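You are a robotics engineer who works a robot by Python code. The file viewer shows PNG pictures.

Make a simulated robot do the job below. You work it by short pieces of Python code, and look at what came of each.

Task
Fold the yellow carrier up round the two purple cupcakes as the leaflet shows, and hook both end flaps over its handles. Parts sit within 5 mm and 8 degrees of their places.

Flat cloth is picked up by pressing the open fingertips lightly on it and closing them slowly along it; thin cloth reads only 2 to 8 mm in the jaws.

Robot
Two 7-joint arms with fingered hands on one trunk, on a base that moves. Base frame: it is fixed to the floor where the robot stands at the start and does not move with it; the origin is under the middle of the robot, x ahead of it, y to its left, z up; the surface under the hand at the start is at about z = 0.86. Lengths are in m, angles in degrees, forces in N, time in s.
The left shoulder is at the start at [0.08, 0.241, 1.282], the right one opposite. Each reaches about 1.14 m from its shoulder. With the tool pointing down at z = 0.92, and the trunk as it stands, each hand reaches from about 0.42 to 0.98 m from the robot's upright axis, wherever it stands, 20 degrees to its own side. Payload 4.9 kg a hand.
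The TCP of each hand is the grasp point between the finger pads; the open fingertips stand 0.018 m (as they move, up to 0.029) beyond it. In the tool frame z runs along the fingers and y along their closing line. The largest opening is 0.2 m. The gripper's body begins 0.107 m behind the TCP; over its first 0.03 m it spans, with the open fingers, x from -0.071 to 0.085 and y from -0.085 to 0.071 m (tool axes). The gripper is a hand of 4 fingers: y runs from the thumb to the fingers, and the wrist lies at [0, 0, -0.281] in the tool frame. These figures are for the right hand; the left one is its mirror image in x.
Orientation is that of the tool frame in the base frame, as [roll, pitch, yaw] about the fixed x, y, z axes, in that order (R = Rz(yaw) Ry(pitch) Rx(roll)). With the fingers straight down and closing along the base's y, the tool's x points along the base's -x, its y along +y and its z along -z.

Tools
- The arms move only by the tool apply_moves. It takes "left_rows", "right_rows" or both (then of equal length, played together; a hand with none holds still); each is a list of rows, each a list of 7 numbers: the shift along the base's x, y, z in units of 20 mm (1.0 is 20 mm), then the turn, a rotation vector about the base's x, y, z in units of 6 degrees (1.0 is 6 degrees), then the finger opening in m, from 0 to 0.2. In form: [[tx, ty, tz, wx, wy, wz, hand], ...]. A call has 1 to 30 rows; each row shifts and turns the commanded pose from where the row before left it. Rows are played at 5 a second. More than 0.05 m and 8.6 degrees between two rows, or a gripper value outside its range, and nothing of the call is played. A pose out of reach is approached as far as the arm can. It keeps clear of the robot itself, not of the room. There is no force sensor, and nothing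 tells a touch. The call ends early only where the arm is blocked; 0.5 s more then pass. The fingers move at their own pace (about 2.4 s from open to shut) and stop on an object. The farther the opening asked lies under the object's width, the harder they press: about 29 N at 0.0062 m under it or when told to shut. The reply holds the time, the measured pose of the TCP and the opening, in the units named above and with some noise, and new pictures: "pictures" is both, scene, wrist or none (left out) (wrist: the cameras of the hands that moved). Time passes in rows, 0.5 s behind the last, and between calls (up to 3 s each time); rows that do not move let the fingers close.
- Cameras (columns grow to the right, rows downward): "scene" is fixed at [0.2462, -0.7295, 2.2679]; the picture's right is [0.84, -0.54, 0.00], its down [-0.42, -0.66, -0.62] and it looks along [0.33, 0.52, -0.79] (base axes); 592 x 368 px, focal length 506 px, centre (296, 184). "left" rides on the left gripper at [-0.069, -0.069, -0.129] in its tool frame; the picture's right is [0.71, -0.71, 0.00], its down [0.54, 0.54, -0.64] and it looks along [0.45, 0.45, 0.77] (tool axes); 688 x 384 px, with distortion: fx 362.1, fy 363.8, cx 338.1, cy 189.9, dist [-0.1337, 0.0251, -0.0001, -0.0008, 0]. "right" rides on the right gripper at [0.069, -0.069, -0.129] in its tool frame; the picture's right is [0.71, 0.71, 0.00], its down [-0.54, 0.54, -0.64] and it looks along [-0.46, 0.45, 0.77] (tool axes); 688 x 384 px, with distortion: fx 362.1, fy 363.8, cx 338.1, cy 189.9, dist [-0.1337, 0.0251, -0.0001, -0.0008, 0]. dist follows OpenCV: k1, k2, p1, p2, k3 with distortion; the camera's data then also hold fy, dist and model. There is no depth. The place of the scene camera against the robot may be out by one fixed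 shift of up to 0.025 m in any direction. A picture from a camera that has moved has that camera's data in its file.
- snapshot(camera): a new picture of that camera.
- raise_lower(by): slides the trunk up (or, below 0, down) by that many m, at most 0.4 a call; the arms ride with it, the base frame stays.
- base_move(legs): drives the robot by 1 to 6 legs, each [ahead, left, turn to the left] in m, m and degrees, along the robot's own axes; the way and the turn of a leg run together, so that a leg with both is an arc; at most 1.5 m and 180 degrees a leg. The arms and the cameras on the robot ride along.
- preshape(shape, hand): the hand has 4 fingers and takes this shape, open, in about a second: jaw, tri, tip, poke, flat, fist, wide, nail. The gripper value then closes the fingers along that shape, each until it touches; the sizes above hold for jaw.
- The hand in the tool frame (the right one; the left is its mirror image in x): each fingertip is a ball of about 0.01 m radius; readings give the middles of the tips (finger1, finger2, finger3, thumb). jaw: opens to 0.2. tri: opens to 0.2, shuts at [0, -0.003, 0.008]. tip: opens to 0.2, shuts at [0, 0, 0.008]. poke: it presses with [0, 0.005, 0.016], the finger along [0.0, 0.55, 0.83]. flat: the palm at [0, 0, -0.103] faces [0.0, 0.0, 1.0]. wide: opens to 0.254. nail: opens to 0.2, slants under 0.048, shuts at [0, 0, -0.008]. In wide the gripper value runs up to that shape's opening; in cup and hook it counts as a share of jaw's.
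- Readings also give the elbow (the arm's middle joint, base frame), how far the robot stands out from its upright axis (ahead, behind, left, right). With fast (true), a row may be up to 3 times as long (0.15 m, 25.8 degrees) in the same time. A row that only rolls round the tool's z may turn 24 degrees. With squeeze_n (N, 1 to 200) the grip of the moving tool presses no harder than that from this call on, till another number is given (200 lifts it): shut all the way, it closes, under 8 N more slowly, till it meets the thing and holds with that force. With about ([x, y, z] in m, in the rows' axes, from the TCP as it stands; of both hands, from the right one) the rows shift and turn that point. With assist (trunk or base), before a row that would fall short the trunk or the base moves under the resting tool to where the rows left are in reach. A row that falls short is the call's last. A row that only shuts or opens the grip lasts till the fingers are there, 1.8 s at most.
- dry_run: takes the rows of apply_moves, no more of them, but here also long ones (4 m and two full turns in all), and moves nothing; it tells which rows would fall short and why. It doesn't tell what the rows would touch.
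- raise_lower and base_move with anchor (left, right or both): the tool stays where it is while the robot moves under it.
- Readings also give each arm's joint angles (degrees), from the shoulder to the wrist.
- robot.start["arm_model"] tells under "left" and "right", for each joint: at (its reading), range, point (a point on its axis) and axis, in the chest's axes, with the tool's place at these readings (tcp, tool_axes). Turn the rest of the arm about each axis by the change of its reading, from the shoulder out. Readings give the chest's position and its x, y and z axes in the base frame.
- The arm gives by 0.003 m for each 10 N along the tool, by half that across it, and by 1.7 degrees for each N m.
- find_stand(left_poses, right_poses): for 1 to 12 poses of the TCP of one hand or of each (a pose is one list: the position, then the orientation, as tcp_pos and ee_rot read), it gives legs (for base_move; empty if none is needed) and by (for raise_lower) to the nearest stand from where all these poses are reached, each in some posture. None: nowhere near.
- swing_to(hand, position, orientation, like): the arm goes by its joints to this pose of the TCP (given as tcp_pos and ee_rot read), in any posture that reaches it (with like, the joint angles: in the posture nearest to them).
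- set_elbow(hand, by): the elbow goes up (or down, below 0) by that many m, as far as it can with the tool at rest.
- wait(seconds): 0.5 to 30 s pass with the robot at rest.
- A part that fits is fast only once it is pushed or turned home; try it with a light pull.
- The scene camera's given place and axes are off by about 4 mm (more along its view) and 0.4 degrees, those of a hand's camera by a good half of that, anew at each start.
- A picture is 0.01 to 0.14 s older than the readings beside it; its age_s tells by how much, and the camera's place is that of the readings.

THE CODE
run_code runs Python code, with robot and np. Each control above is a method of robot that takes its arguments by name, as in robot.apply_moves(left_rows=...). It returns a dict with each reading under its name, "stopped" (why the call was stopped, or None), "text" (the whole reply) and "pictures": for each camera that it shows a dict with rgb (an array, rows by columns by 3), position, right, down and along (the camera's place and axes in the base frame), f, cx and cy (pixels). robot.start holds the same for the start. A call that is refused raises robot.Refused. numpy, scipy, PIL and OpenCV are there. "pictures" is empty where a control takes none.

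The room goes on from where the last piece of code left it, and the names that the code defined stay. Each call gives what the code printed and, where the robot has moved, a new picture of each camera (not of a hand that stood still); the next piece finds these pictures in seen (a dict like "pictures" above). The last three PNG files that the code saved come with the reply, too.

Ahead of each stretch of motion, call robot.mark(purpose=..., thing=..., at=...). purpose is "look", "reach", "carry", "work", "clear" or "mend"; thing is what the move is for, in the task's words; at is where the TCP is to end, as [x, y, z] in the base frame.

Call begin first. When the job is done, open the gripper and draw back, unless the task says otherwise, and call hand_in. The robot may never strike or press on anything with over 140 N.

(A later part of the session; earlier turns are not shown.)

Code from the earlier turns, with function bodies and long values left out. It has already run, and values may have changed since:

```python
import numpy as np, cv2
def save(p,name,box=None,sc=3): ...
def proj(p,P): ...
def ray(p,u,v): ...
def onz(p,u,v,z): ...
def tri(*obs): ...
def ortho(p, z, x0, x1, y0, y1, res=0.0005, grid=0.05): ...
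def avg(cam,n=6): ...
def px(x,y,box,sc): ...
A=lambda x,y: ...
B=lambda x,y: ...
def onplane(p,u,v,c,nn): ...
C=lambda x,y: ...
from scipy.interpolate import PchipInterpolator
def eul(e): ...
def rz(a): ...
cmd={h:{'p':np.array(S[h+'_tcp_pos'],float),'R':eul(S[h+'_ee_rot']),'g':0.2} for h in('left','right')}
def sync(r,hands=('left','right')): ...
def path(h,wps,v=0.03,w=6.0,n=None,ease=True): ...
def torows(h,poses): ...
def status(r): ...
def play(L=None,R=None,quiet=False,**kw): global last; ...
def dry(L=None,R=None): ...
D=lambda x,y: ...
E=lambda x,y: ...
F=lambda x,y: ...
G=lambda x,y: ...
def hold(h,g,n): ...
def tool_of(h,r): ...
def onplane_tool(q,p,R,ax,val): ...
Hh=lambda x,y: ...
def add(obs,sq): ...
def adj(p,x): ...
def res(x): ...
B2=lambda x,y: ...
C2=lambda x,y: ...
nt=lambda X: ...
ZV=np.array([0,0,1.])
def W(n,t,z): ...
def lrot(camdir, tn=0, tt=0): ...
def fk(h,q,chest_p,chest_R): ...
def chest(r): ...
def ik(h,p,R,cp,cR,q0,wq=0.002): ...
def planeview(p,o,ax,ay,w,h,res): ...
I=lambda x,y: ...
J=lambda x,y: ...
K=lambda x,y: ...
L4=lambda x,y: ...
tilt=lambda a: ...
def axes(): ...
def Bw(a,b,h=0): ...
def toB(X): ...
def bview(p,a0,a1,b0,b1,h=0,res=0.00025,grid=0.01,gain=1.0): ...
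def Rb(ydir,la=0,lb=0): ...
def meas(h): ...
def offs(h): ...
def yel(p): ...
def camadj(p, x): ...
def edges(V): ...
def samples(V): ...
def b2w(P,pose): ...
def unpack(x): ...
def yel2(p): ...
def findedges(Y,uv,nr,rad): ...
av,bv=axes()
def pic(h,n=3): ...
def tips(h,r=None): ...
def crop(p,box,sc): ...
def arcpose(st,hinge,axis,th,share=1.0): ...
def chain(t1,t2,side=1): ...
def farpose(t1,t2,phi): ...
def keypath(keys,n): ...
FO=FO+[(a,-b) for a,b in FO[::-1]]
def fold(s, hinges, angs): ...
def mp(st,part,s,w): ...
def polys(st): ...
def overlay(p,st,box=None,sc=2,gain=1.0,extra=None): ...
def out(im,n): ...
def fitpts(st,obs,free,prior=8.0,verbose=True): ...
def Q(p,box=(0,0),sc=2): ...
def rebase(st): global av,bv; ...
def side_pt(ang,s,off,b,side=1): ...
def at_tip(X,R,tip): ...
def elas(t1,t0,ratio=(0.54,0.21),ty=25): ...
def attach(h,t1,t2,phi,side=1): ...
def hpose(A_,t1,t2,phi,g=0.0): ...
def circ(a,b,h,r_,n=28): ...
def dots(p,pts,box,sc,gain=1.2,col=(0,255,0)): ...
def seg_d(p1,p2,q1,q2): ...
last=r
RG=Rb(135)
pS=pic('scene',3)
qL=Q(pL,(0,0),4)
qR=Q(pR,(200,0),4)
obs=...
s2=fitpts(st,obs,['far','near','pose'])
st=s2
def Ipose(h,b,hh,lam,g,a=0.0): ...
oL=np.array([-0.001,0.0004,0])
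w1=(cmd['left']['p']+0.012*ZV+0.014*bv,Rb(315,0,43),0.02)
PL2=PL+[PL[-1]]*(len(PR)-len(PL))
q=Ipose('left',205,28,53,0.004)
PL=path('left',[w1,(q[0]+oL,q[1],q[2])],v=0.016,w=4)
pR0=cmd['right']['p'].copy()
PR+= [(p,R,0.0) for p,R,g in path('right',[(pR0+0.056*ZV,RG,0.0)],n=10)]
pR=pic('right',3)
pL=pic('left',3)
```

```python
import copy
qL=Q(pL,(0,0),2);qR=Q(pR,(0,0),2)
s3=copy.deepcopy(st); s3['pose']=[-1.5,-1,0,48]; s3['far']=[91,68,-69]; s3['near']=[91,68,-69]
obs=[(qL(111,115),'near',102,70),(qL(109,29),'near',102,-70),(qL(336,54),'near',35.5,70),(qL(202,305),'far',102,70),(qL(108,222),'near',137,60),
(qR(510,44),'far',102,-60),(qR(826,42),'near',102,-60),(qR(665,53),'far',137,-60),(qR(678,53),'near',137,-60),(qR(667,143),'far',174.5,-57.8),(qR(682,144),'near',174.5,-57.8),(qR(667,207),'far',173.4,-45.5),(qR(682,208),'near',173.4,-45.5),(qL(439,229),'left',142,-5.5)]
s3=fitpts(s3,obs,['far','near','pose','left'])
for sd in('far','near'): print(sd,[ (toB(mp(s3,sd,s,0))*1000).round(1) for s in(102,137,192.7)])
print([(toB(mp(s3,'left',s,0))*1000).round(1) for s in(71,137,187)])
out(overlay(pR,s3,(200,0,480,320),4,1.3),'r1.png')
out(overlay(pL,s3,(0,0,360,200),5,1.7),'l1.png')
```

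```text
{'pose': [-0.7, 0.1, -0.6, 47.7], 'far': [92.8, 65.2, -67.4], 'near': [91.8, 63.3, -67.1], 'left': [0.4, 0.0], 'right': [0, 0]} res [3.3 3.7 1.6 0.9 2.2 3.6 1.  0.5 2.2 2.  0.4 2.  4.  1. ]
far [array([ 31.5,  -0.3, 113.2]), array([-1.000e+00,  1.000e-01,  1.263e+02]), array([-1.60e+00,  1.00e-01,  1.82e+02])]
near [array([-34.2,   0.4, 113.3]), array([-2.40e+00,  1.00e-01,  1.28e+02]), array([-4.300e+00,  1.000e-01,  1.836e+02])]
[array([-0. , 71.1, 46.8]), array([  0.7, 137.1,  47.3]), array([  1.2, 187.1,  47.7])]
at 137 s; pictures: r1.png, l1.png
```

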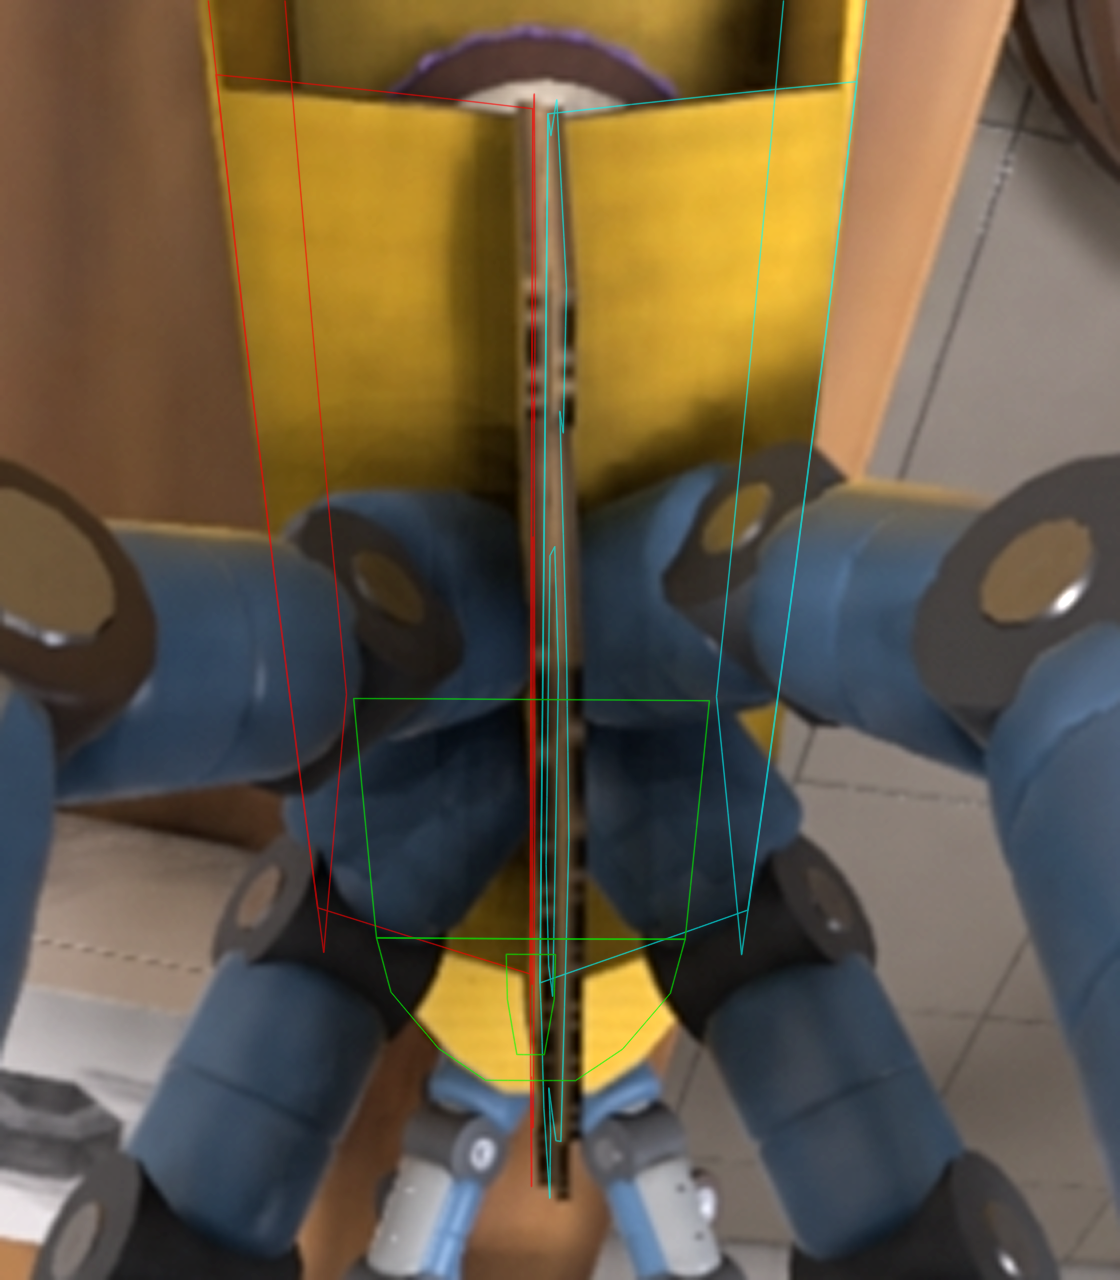

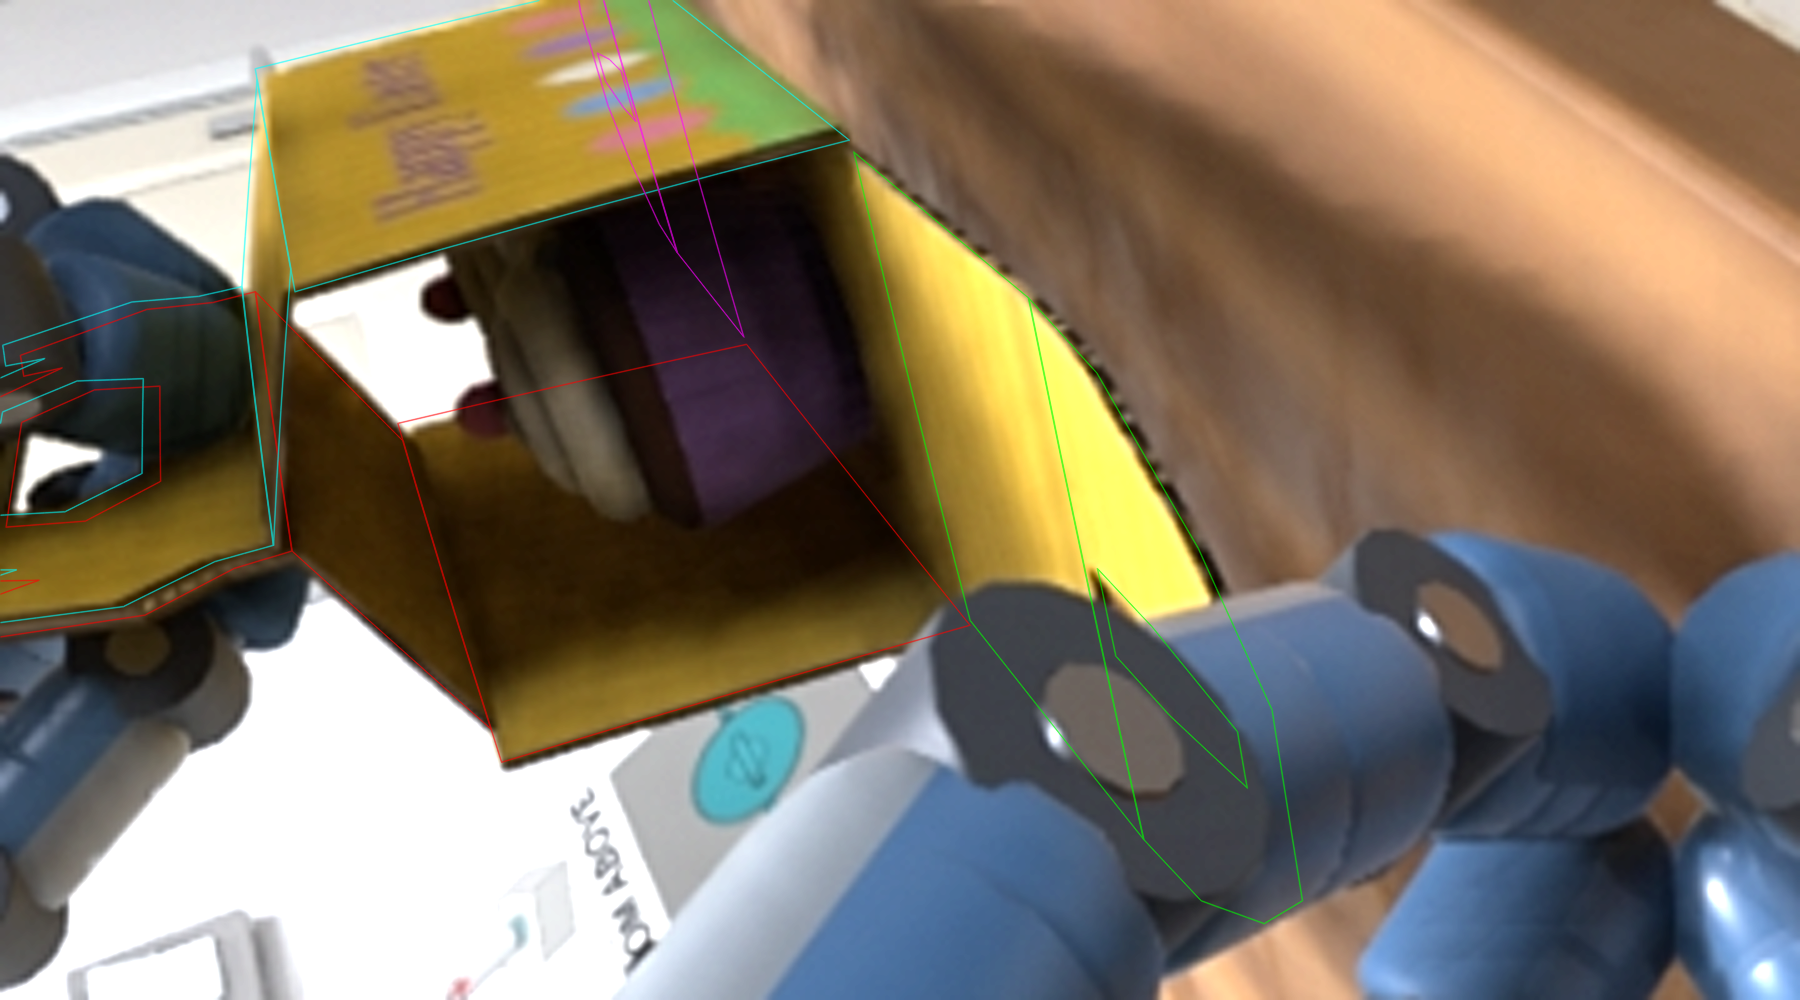

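```python
try:
    print(onplane_tool(pL,'left',583/2,248/2,1,-0.0105), onplane_tool(pL,'left',445/2,287/2,1,-0.012))
except Exception as e: print(e)
```

```text
onplane_tool() takes 5 positional arguments but 6 were given
at 137 s; pictures: none, as the robot has not moved
```

```python
p_,R_=tool_of('left',last)
dj=onplane_tool(qL(583,248),p_,R_,1,-0.0105); mj=onplane_tool(qL(445,287),p_,R_,1,-0.012); print(dj,mj)
from matplotlib.path import Path as MP_
```

```text
[-0.031  -0.0105 -0.0123] [-0.051  -0.012  -0.0486]
Traceback (most recent call last):
  File "code75", line 3, in <module>
    from matplotlib.path import Path as MP_
ModuleNotFoundError: No module named 'matplotlib'
at 137 s; pictures: none, as the robot has not moved
```

```python
FOa=np.array(FO,np.float32)
gs,gw=np.meshgrid(np.arange(137,187.1,0.5),np.arange(0,35,0.5))
ins=np.array([cv2.pointPolygonTest(FOa,(float(s),float(w)),True)>=-0.15 for s,w in zip(gs.ravel(),gw.ravel())])
FP=np.c_[gs.ravel()[ins],gw.ravel()[ins]]
def fing(I,lam,g):
    """inner finger polyline (a,b,h) mm for I ball centre (b,h)"""
    r=10+g/2; k=(r-12)
    P=np.array([[r,8],[31+0.8*k,-12.3-0.1*k],[52+0.45*k,-49]])
    l=np.radians(lam); up=np.array([np.sin(l),np.cos(l)]); inn=np.array([-np.cos(l),np.sin(l)])
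    X=[np.r_[p[0]/2**.5,np.array(I)+(p[0]-r)/2**.5*inn+(8-p[1])*up] for p in P]
    return np.array(X)
def segd(P,A,B):
    t=np.clip((P-A)@(B-A)/((B-A)@(B-A)),0,1); return np.linalg.norm(P-(A+t[:,None]*(B-A)),axis=1),t
def flap3(w,ph,H=0):
    w_,p_=np.radians(w),np.radians(w+ph); d=FP[:,0]-137
    return np.c_[FP[:,1],71+66*np.cos(w_)+d*np.cos(p_),H-0.9+66*np.sin(w_)+d*np.sin(p_)]
def contact(I,lam,g,H=0):
    F=fing(I,lam,g)
    for w in np.arange(110,-10,-0.5):
        ph=0.4*min(max(w,0),33); P=flap3(w,ph,H)
        d0,t0=segd(P,F[0],F[1]); d1,t1=segd(P,F[1],F[2]); d=np.minimum(d0,d1)
        if d.min()<10.9:
            i=d.argmin(); return w,ph,FP[i],(round(t0[i],2) if d0[i]<=d1[i] else round(1+t1[i],2))
for b in(192,189,186,183,180,177): print(b,contact((b,27.5),53,4,47))
def Ipt(w,ph,s,n,H=0):
    w_,p_=np.radians(w),np.radians(w+ph)
    return np.array([71+66*np.cos(w_)+(s-137)*np.cos(p_)+n*np.sin(p_),H-0.9+66*np.sin(w_)+(s-137)*np.sin(p_)-n*np.cos(p_)])
for w,s,n,g in[(10,183,18.5,4),(20,180,17,4),(30,177,15,4),(40,174,13,4),(50,172,11.5,6),(60,171,10.9,14),(70,170,10.9,22)]:
    ph=0.4*min(w,33); I=Ipt(w,ph,s,n); print(w,I.round(1),contact(I,53,g))
```

```text
192 (np.float64(-1.5), 0.0, array([187.,  11.]), np.float64(0.45))
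189 (np.float64(0.5), np.float64(0.2), array([187.,  11.]), np.float64(0.61))
186 (np.float64(2.0), np.float64(0.8), array([186.,  12.]), np.float64(0.75))
183 (np.float64(3.0), np.float64(1.2000000000000002), array([183.5,  14. ]), np.float64(0.85))
180 (np.float64(4.5), np.float64(1.8), array([182. ,  15.5]), np.float64(0.99))
177 (np.float64(5.5), np.float64(2.2), array([180.5,  17. ]), np.float64(1.05))
10 [185.1   3.7] (np.float64(11.0), np.float64(4.4), array([186.,  12.]), np.float64(0.66))
20 [179.   26.9] (np.float64(20.5), np.float64(8.200000000000001), array([186.,  12.]), np.float64(0.59))
30 [167.9  47.7] (np.float64(30.5), np.float64(12.200000000000001), array([186.,  12.]), np.float64(0.56))
40 [154.1  63.4] (np.float64(40.5), 13.200000000000001, array([184. ,  13.5]), np.float64(0.52))
50 [139.5  75.7] (np.float64(50.0), 13.200000000000001, array([183. ,  14.5]), np.float64(0.48))
60 [124.3  85.7] (np.float64(59.5), 13.200000000000001, array([171.,  12.]), np.float64(0.0))
70 [108.3  92.6] (np.float64(69.5), 13.200000000000001, array([170.,  15.]), np.float64(0.0))
at 137 s; pictures: none, as the robot has not moved
```

```python
oL=np.array([0.0008,0.0016,0.0009])
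aL=-0.6
# keys: u, H, w, s, n, g, right TCP drop
K=np.array([[0,47,0,190,19,4,0],[2.5,30,9,184,18.5,4,17],[5,9,21,180,17,4,38],[7,0,30,177,15,4,51],[8.5,0,40,174,13,4,59],[10,0,50,172,11.5,8,63.5],[11.5,0,60,171,10.9,15,65.5],[13.5,0,69,170,10.9,22,66]])
Kf=PchipInterpolator(K[:,0],K[:,1:])
PL=[];PR=[];pRtop=cmd['right']['p'].copy()
for b in(201,195):
    q=Ipose('left',b,27.6,53,0.004,aL); PL.append((q[0]+oL,q[1],q[2])); PR.append((pRtop,RG,0.0))
us=np.r_[0.15,np.linspace(0.8,13.5,15)]
for u in us:
    H,w,s,n,g,dr=Kf(u); H=max(47.5-dr,0); I=Ipt(w,0.4*min(w,33),s,n,H); I[1]=max(I[1],27.6)
    lam=np.interp(w,[0,50,70],[53,53,50])
    q=Ipose('left',I[0],I[1],lam,g/1000,aL); PL.append((q[0]+oL,q[1],0.004 if g<7.2 else q[2])); PR.append((pRtop-dr/1000*ZV,RG,0.0))
    print(round(u,1),round(H,1),round(w,1),I.round(1),round(PL[-1][2],4),contact(I,lam,g,H)[0])
dry(PL,PR);
```

```text
0.2 46.6 0.5 [189.8  27.8] 0.004 0.5
0.8 42.5 2.6 [188.9  28.8] 0.004 3.0
1.7 36.3 5.9 [187.5  30.5] 0.004 6.5
2.6 29.6 9.5 [185.9  32.4] 0.004 10.0
3.5 22.0 13.7 [183.8  34.5] 0.004 14.0
4.4 14.0 18.2 [180.8  37. ] 0.004 18.5
5.3 7.1 22.5 [177.   39.4] 0.004 23.0
6.2 1.1 26.3 [172.6  41.5] 0.004 26.5
7.2 0 30.8 [166.8  49.3] 0.004 31.0
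8.1 0 36.9 [158.4  59.1] 0.004 37.5
9.0 0 43.1 [149.7  67.5] 0.004 43.5
9.9 0 49.1 [140.7  74.8] 0.0076 49.5
10.8 0 55.4 [131.3  81.5] 0.0115 55.0
11.7 0 61.0 [122.7  86.5] 0.0157 60.5
12.6 0 65.5 [115.7  89.8] 0.0191 65.0
13.5 0 69.0 [109.9  91.9] 0.022 68.5
every row is in reach
left fingertips at the last pose, as now bent (base frame): [[0.642, 0.099, 0.949], [0.658, 0.106, 0.95], [0.653, 0.117, 0.936], [0.637, 0.109, 0.935]]
right fingertips at the last pose, as now bent (base frame): [[0.69, -0.013, 0.936], [0.683, 0.001, 0.936], [0.7, 0.009, 0.936], [0.706, -0.007, 0.935]]
at 137 s; pictures: scene
```

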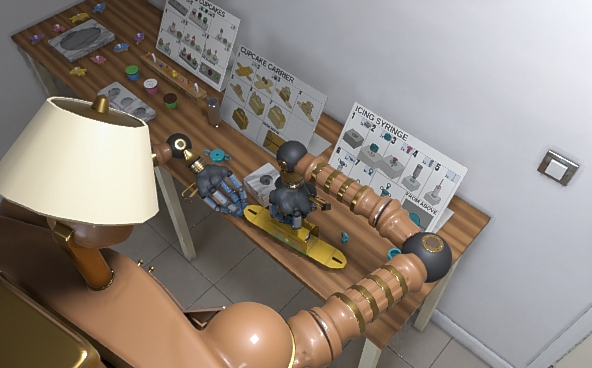

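```python
for i,g in zip(range(-5,0),[0.008,0.0115,0.015,0.0185,0.022]): PL[i]=(PL[i][0],PL[i][1],g)
robot.mark(purpose="work",thing="left end wall and flap of the yellow carrier: fold up",at=PL[-1][0].tolist())
r=play(L=PL,R=PR,squeeze_n=20)
print(tips('right')*1000);print(tips('left')*1000)
pR=pic('right',3);pL=pic('left',3);pS=pic('scene',3)
save(pR,'r1.png',sc=2);save(pL,'l1.png',sc=2);save(pS,'s.png',(210,170,370,290),8)
```

```text
t 140.9 stopped None
left [0.6443, 0.1137, 0.9478] [139.6, 33.1, 56.6] g 0.0226 err mm [-0.3 -0.2 -1.4] deg [-0.2  0.   0.1] J [67.8, 58.9, -95.1, 108.0, 100.4, -65.0, -14.2] elb [0.1485, 0.3787, 1.1166]
right [0.6943, -0.0013, 0.9417] [-179.6, 0.0, -111.0] g 0.0226 err mm [1.7 1.2 2.8] deg [-0.1 -0.4  0.1] J [27.0, 78.9, -97.2, 107.6, 76.7, -86.6, -51.7] elb [0.7755, -0.4078, 1.258]
[[-8.49900637 -7.41610059 75.9011    ]
 [-9.16454079  9.05709405 75.61663163]
 [ 7.52219401  9.22993715 75.79830994]
 [ 8.47508663 -8.09420605 75.48837794]]
[[-14.5429034  110.19894126  92.02508754]
 [ 15.71911277 111.39569854  92.15980529]
 [ 15.27205265 129.65578887  68.08016164]
 [-14.63756909 130.13527761  69.05720711]]
at 141 s; pictures: scene, right, left, r1.png, l1.png, s.png
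```

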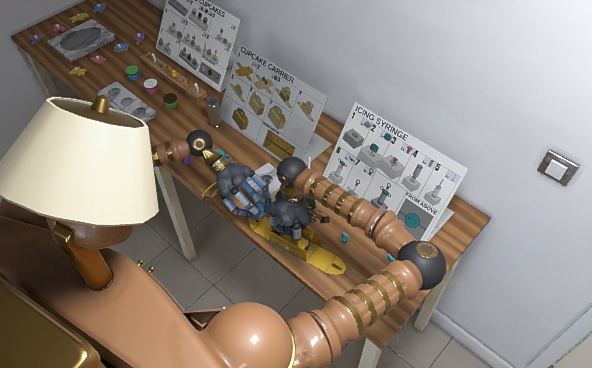

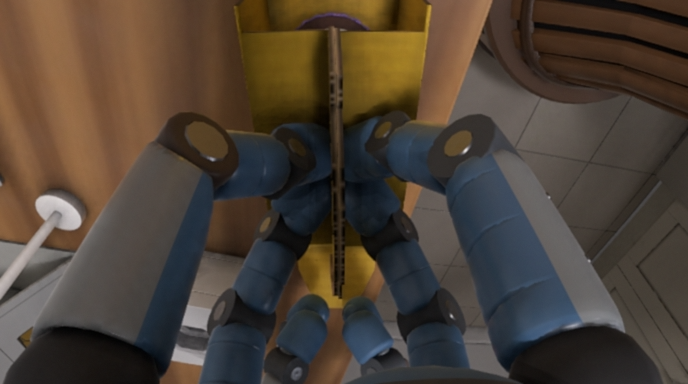

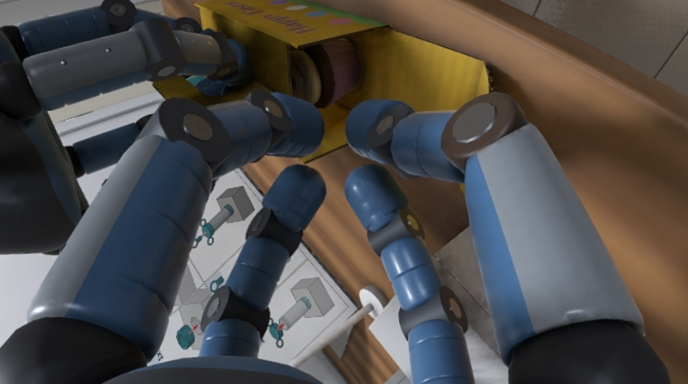

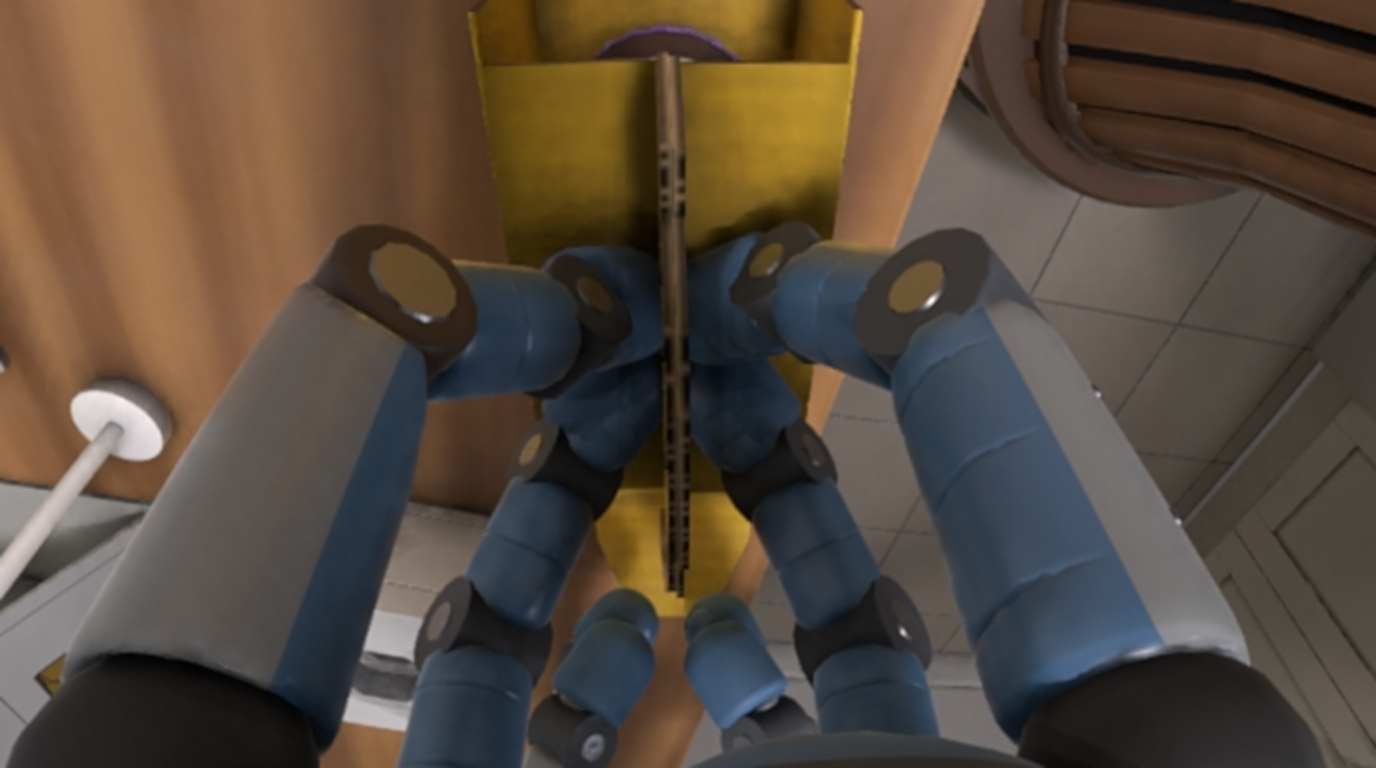

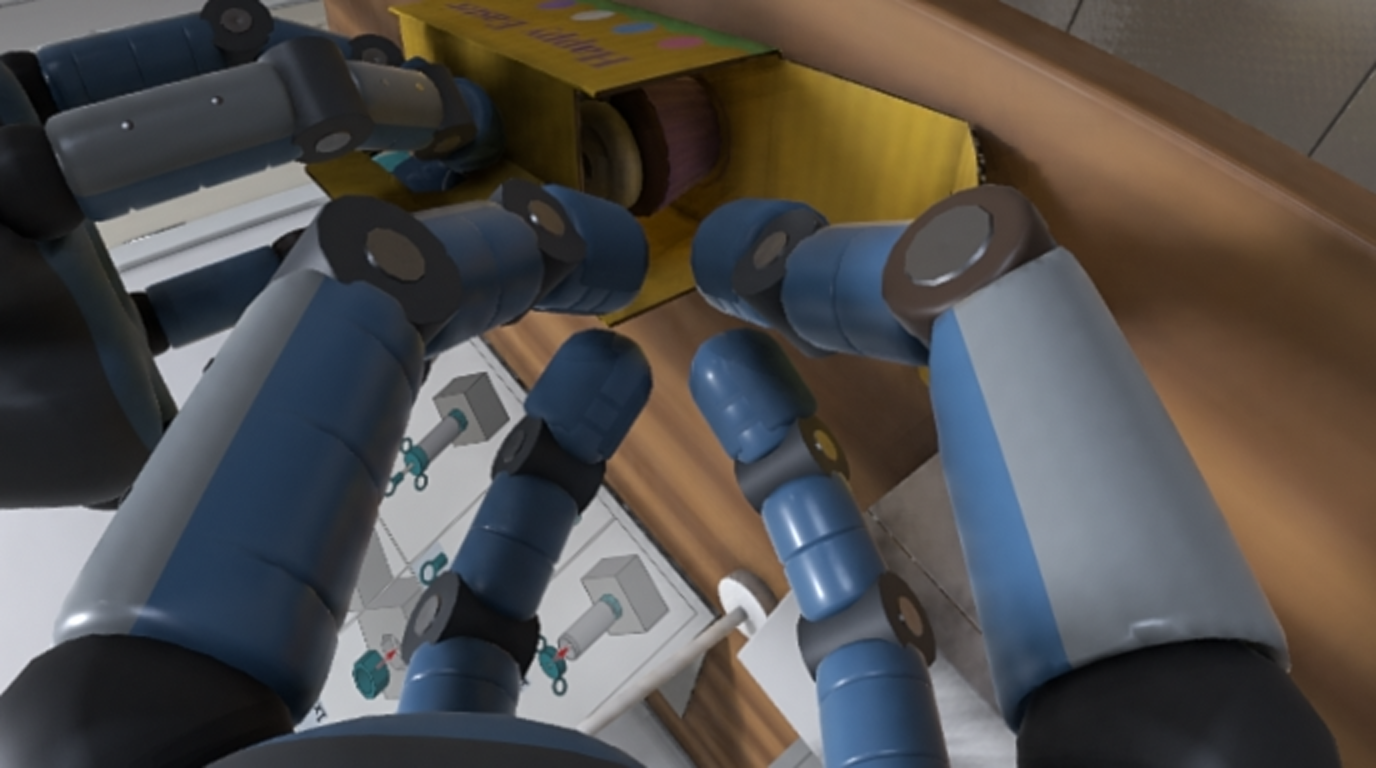

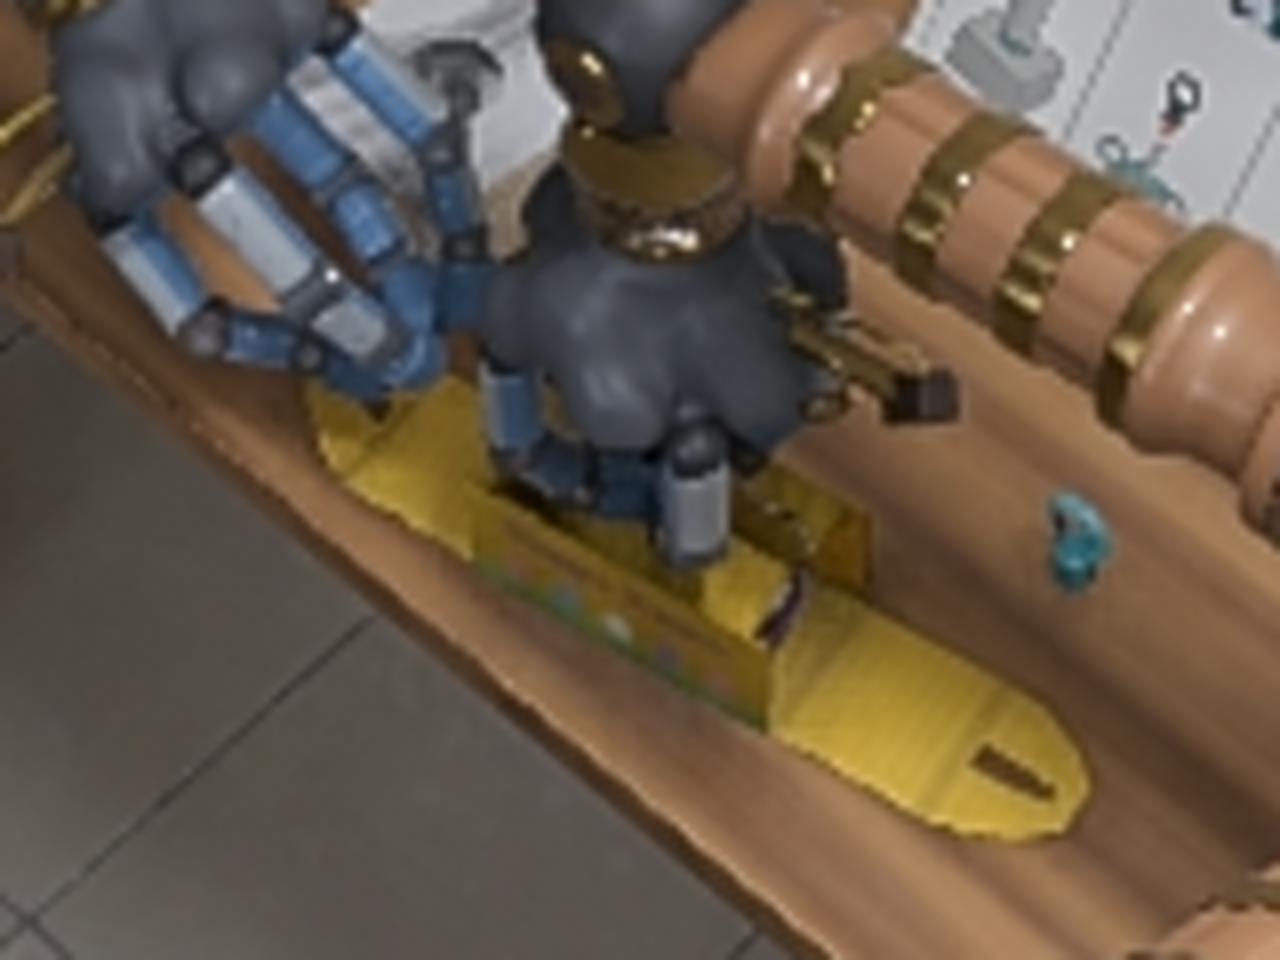

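```python
qL=Q(pL,(0,0),2);qR=Q(pR,(0,0),2)
s4=copy.deepcopy(st); s4['pose']=[0,0,0]; s4['far']=[90,92,-92]; s4['near']=[90,92,-92]; s4['left']=[3,35]
obs=[(qL(591,95),'near',102,70),(qL(390,8),'near',102,-70),(qL(778,52),'near',35.5,70),(qL(610,324),'far',102,70),
(qR(484,65),'far',102,-60),(qR(856,63),'near',102,-60),(qR(471,11),'far',102,-70),(qR(863,10),'near',102,-70),(qR(663,58),'far',137,-60),(qR(675,58),'near',137,-60),(qR(665,146),'far',174.5,-57.8),(qR(680,147),'near',174.5,-57.8),(qR(665,210),'far',173.4,-45.5),(qR(680,211),'near',173.4,-45.5),
(qL(969,122),'left',137,-34.2),(qL(976,146),'left',154.9,-32.1),(qR(672,616),'left',186.9,0),(qR(672,490),'left',137,0)]
s4=fitpts(s4,obs,['far','near','pose','left'])
for sd in('far','near'): print(sd,[ (toB(mp(s4,sd,s,0))*1000).round(1) for s in(102,137,192.7)])
print([(toB(mp(s4,'left',s,0))*1000).round(1) for s in(71,137,187)])
out(overlay(pR,s4,(200,0,480,340),4,1.3),'r1.png')
out(overlay(pL,s4,(140,0,540,220),4,1.5),'l1.png')
out(overlay(pS,s4,(230,190,360,290),10,1.2),'s.png')
```

```text
{'pose': [0.2, 1.6, 0.1], 'far': [90.3, 93.4, -92.6], 'near': [89.1, 94.4, -95.5], 'left': [0.3, 53.3], 'right': [0, 0]} res [2.5 0.8 0.8 0.3 2.  0.4 0.6 0.4 0.2 1.2 2.  2.4 1.3 1.  1.3 5.1 0.4 2.7]
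far [array([35.3,  1.7, 65.6]), array([ 0.4,  1.6, 63.3]), array([ -0.7,   1.6, 119. ])]
near [array([-36.3,   1.5,  65.6]), array([-1.3,  1.6, 63.5]), array([ -3.3,   1.6, 119.1])]
[array([ 0. , 72.6, -0.9]), array([-1.000e-01,  1.386e+02, -5.000e-01]), array([ -0.2, 168.2,  39.8])]
at 141 s; pictures: r1.png, l1.png, s.png
```

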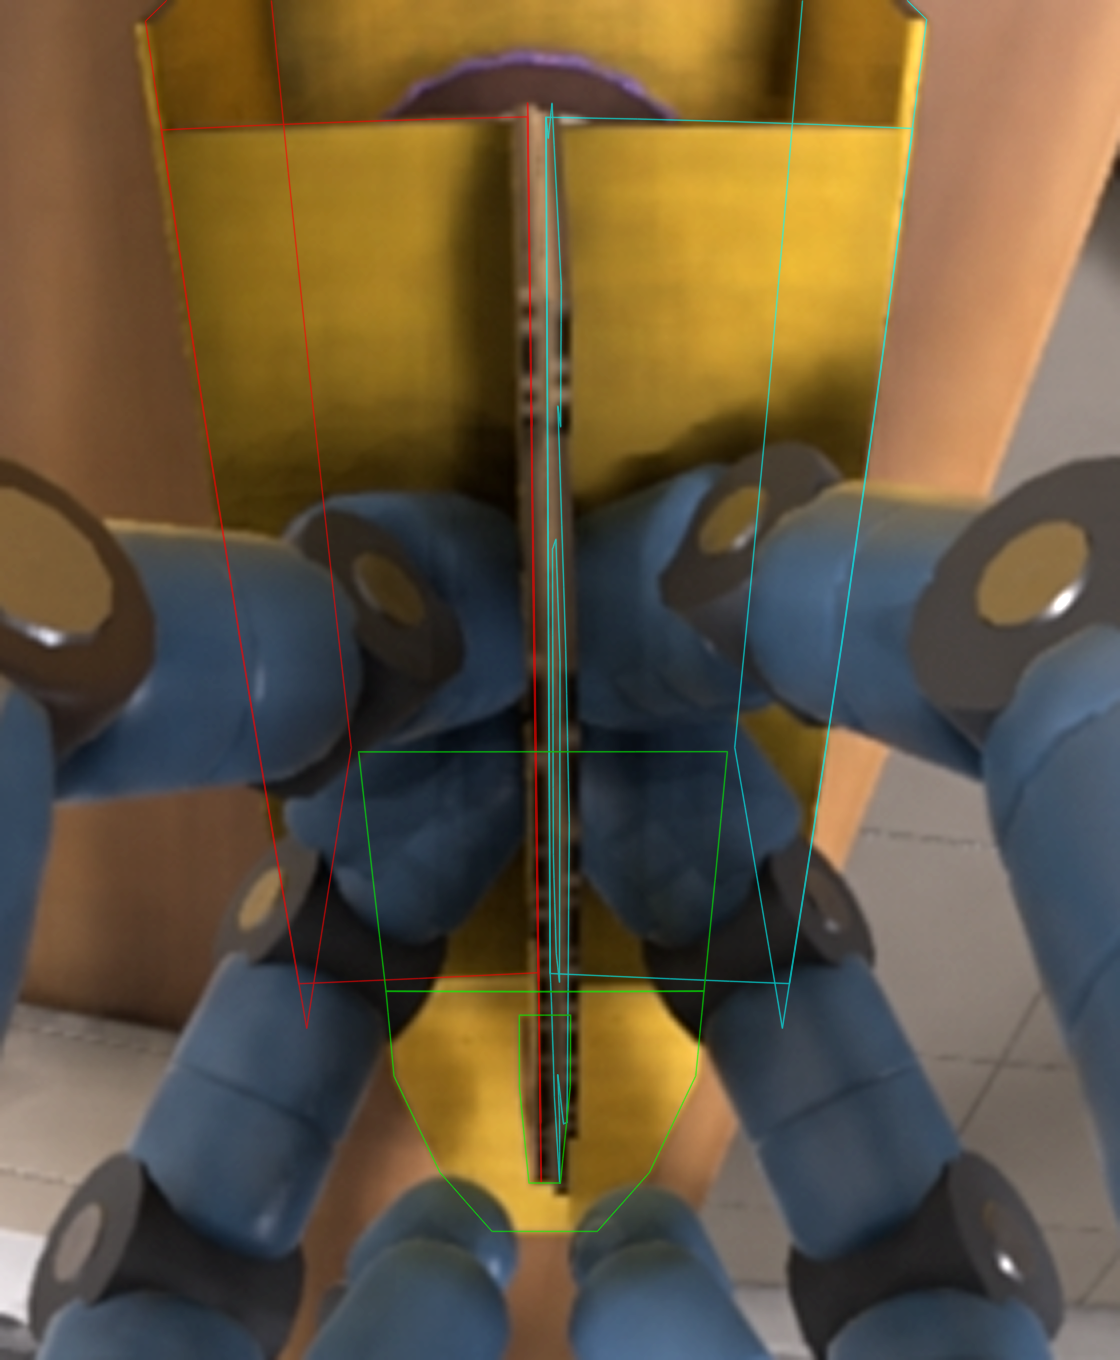

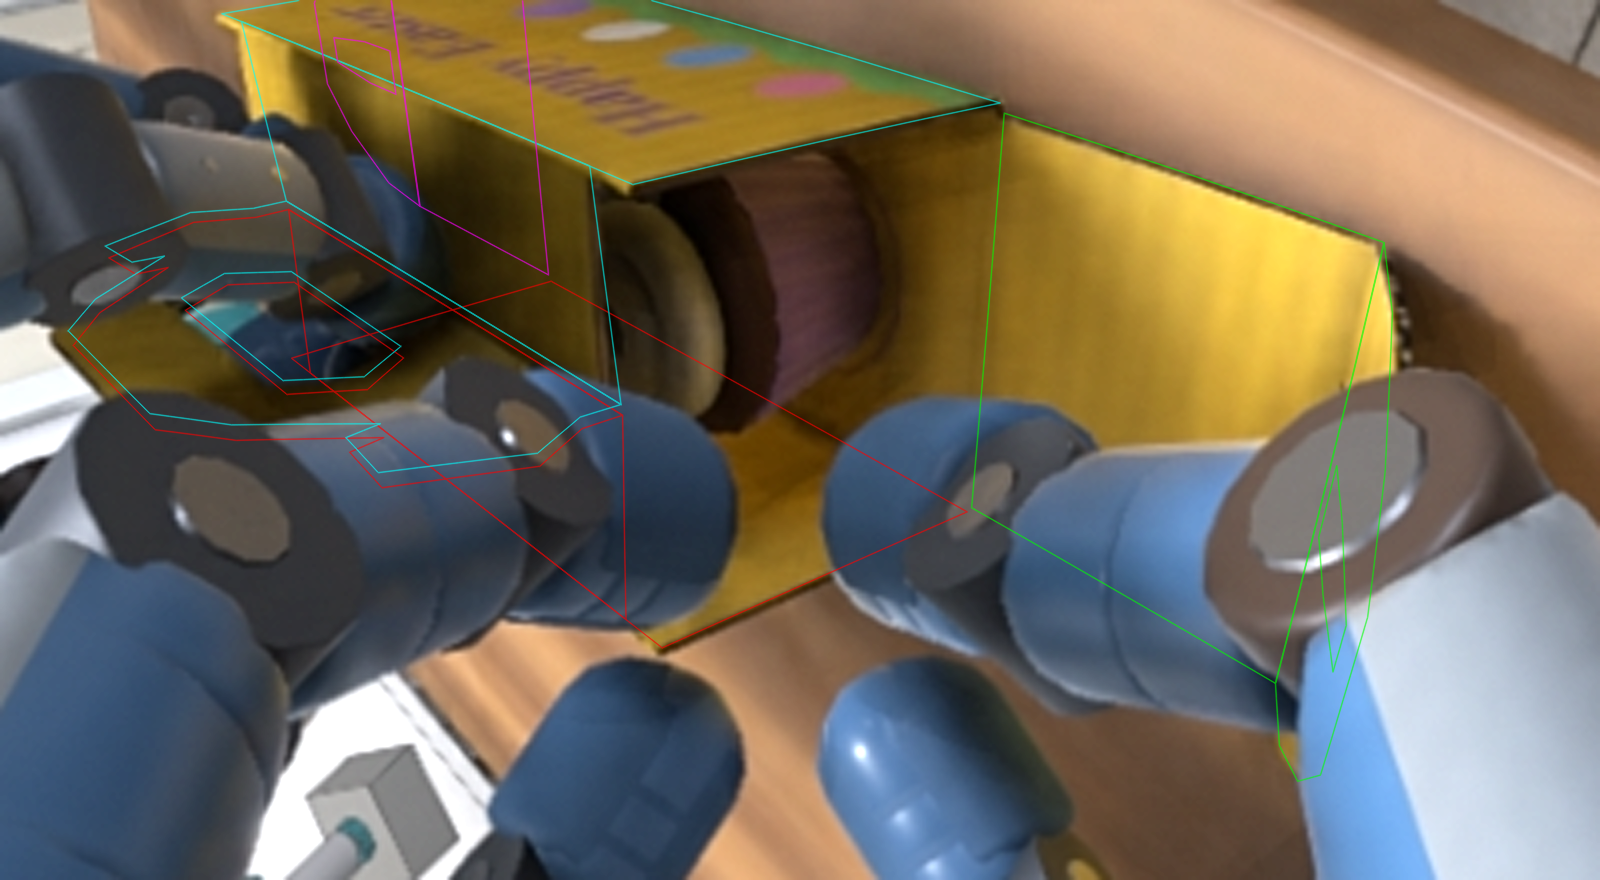

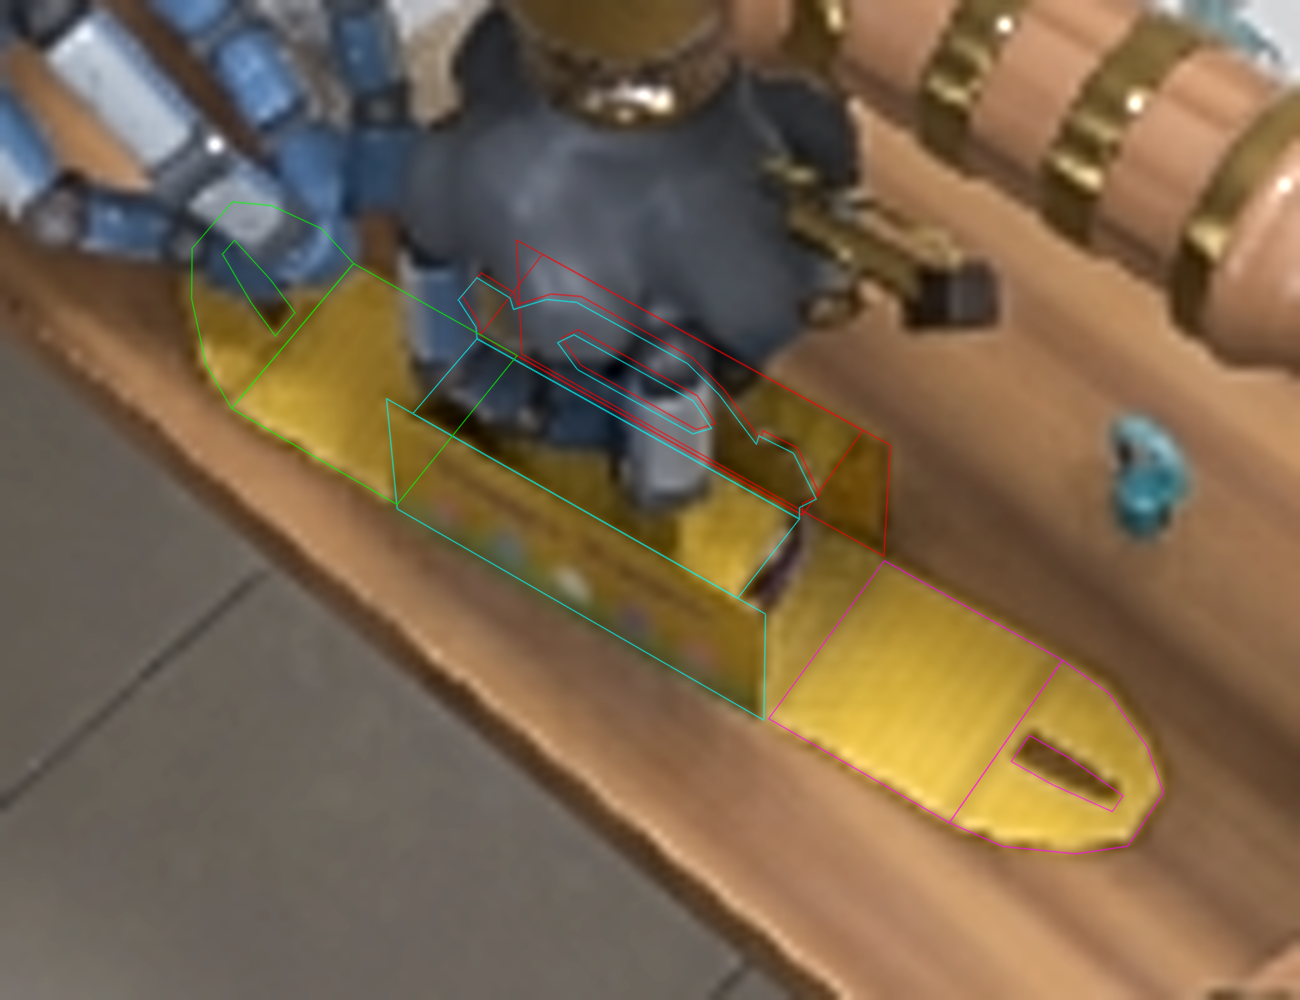

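```python
st=s4
def strip3(w,ph,H=0,db=0,a0=0):
    ws,ww=np.meshgrid(np.arange(100,137.1,0.5),np.arange(-34,34.1,1.0)); w_=np.radians(w)
    W=np.c_[ww.ravel()-a0,db+71+(ws.ravel()-71)*np.cos(w_),H-0.9+(ws.ravel()-71)*np.sin(w_)]
    F=flap3(w,ph,H)+[0,db,0]; F=np.r_[F,F*[-1,1,1]]-[a0,0,0]
    W[:,0]=abs(W[:,0]);F[:,0]=abs(F[:,0]); return W,ws.ravel(),F
def dmin(P,F):
    d0,t0=segd(P,F[0],F[1]); d1,t1=segd(P,F[1],F[2]); d=np.minimum(d0,d1); i=d.argmin(); return d[i],i,(t0[i] if d0[i]<=d1[i] else 1+t1[i])
def contact2(I,lam,g,H,db=0,a0=0):
    F=fing(I,lam,g)
    for w in np.arange(105,-25,-0.5):
        W,s,_=strip3(w,0,H,db,a0); d,i,t=dmin(W,F)
        if d<10.9: break
    for ph in np.arange(100,0,-1):
        if dmin(strip3(w,ph,H,db,a0)[2],F)[0]<10.4: break
    return float(w),float(s[i]),round(float(t),2),int(ph)
def Icorner(w,lam,d,H=0,db=0):
    e=np.radians(90-lam+34); w_=np.radians(w); e=max(e,w_)
    C=np.array([db+71+66*np.cos(w_),H-0.9+66*np.sin(w_)])
    return C-d*np.array([np.cos(e),np.sin(e)])+10.9*np.array([np.sin(e),-np.cos(e)])
for lam in(60,65):
  for w,H in[(0,52),(10,40),(20,29),(35,14),(50,0),(70,0)]:
    I=Icorner(w,lam,12,H); print(lam,w,I.round(1),contact2(I,lam,4,H,0,-6))
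print(onplane_tool(qL(395,253),*tool_of('left',last),1,-0.012),onplane_tool(qL(952,245),*tool_of('left',last),0,-0.012))
```

```text
60 0 [141.5  35.5] (-0.5, 137.0, 0.47, 62)
60 10 [140.5  35. ] (9.5, 137.0, 0.47, 52)
60 20 [137.6  35.1] (19.5, 137.0, 0.48, 43)
60 35 [129.6  35.4] (34.5, 137.0, 0.48, 28)
60 50 [118.   34.1] (49.5, 137.0, 0.48, 13)
60 70 [99.7 46.1] (69.5, 125.0, 0.0, 1)
65 0 [140.2  35.2] (-0.5, 137.0, 0.47, 57)
65 10 [139.2  34.7] (9.5, 137.0, 0.47, 48)
65 20 [136.2  34.8] (19.5, 137.0, 0.48, 38)
65 35 [128.2  35.1] (34.5, 137.0, 0.48, 23)
65 50 [116.6  33.8] (49.5, 137.0, 0.49, 8)
65 70 [99.7 46.1] (69.5, 125.0, 0.0, 1)
[-0.061 -0.012 -0.05 ] [-0.012  -0.0621 -0.0489]
at 141 s; pictures: none, as the robot has not moved
```

```python
aL=-6
rows=[(116,92,51,.022,0),(131,90.5,53,.018,1),(150,86,55.5,.013,4),(169,77,58,.008,8),(183,64,60.5,.004,13),(188,51,63,.004,18),(187,42.5,64.5,.004,25),(184,38.5,65,.004,33),(179,37,65,.004,42),(172,37,65,.004,51),(165,37,65,.004,59),(159,37,65,.004,66),(154.5,37,65,.004,70.5),(152.5,37,65,.004,72)]
pRlow=cmd['right']['p'].copy(); PL=[];PR=[]
for i,(b,hh,lam,g,up) in enumerate(rows):
    q=Ipose('left',b,hh,lam,g,np.interp(i,[0,6],[-0.6,aL])); PL.append((q[0]+oL,q[1],g)); PR.append((pRlow+up/1000*ZV,RG,0.0))
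r=dry(PL,PR)
if r['text'].startswith('every row'):
    robot.mark(purpose="mend",thing="left end wall of the yellow carrier: get the fingers under its top corner",at=PL[-1][0].tolist())
    r=play(L=PL,R=PR,squeeze_n=20)
    print(tips('right')*1000);print(tips('left')*1000)
    pR=pic('right',3);pL=pic('left',3);pS=pic('scene',3)
    save(pR,'r1.png',sc=2);save(pL,'l1.png',sc=2);save(pS,'s.png',(210,170,370,290),8)
```

```text
every row is in reach
left fingertips at the last pose, as now bent (base frame): [[0.616, 0.127, 0.905], [0.643, 0.139, 0.905], [0.638, 0.151, 0.878], [0.611, 0.139, 0.878]]
right fingertips at the last pose, as now bent (base frame): [[0.69, -0.013, 1.008], [0.683, 0.002, 1.008], [0.699, 0.009, 1.007], [0.706, -0.007, 1.007]]
t 144.1 stopped None
left [0.6245, 0.1451, 0.8944] [123.3, 40.0, 46.8] g 0.0033 err mm [ 0.1 -1.2 -1.8] deg [-0.2  0.   0.1] J [74.8, 47.9, -95.4, 95.4, 111.1, -70.7, -36.1] elb [0.1077, 0.3268, 1.0469]
right [0.6944, -0.0019, 1.0089] [-180.0, 0.0, -111.1] g 0.0223 err mm [ 1.8  0.6 -2. ] deg [-0. -0.  0.] J [27.2, 83.2, -92.1, 109.6, 82.7, -90.2, -51.0] elb [0.7759, -0.4095, 1.2953]
[[ -8.68149836  -7.97536635 143.09822952]
 [ -9.46091149   8.64156824 145.09822952]
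 [  7.93394241   8.36039589 143.39822952]
 [  8.28913221  -8.68084351 142.59822952]]
[[-14.22925607 151.1138353   36.34944912]
 [  3.80085649 151.52291398  35.95233986]
 [  3.83438592 160.62057063  20.60693275]
 [-13.34859218 159.11766501  19.55977547]]
at 144 s; pictures: scene, right, left, r1.png, l1.png, s.png
```

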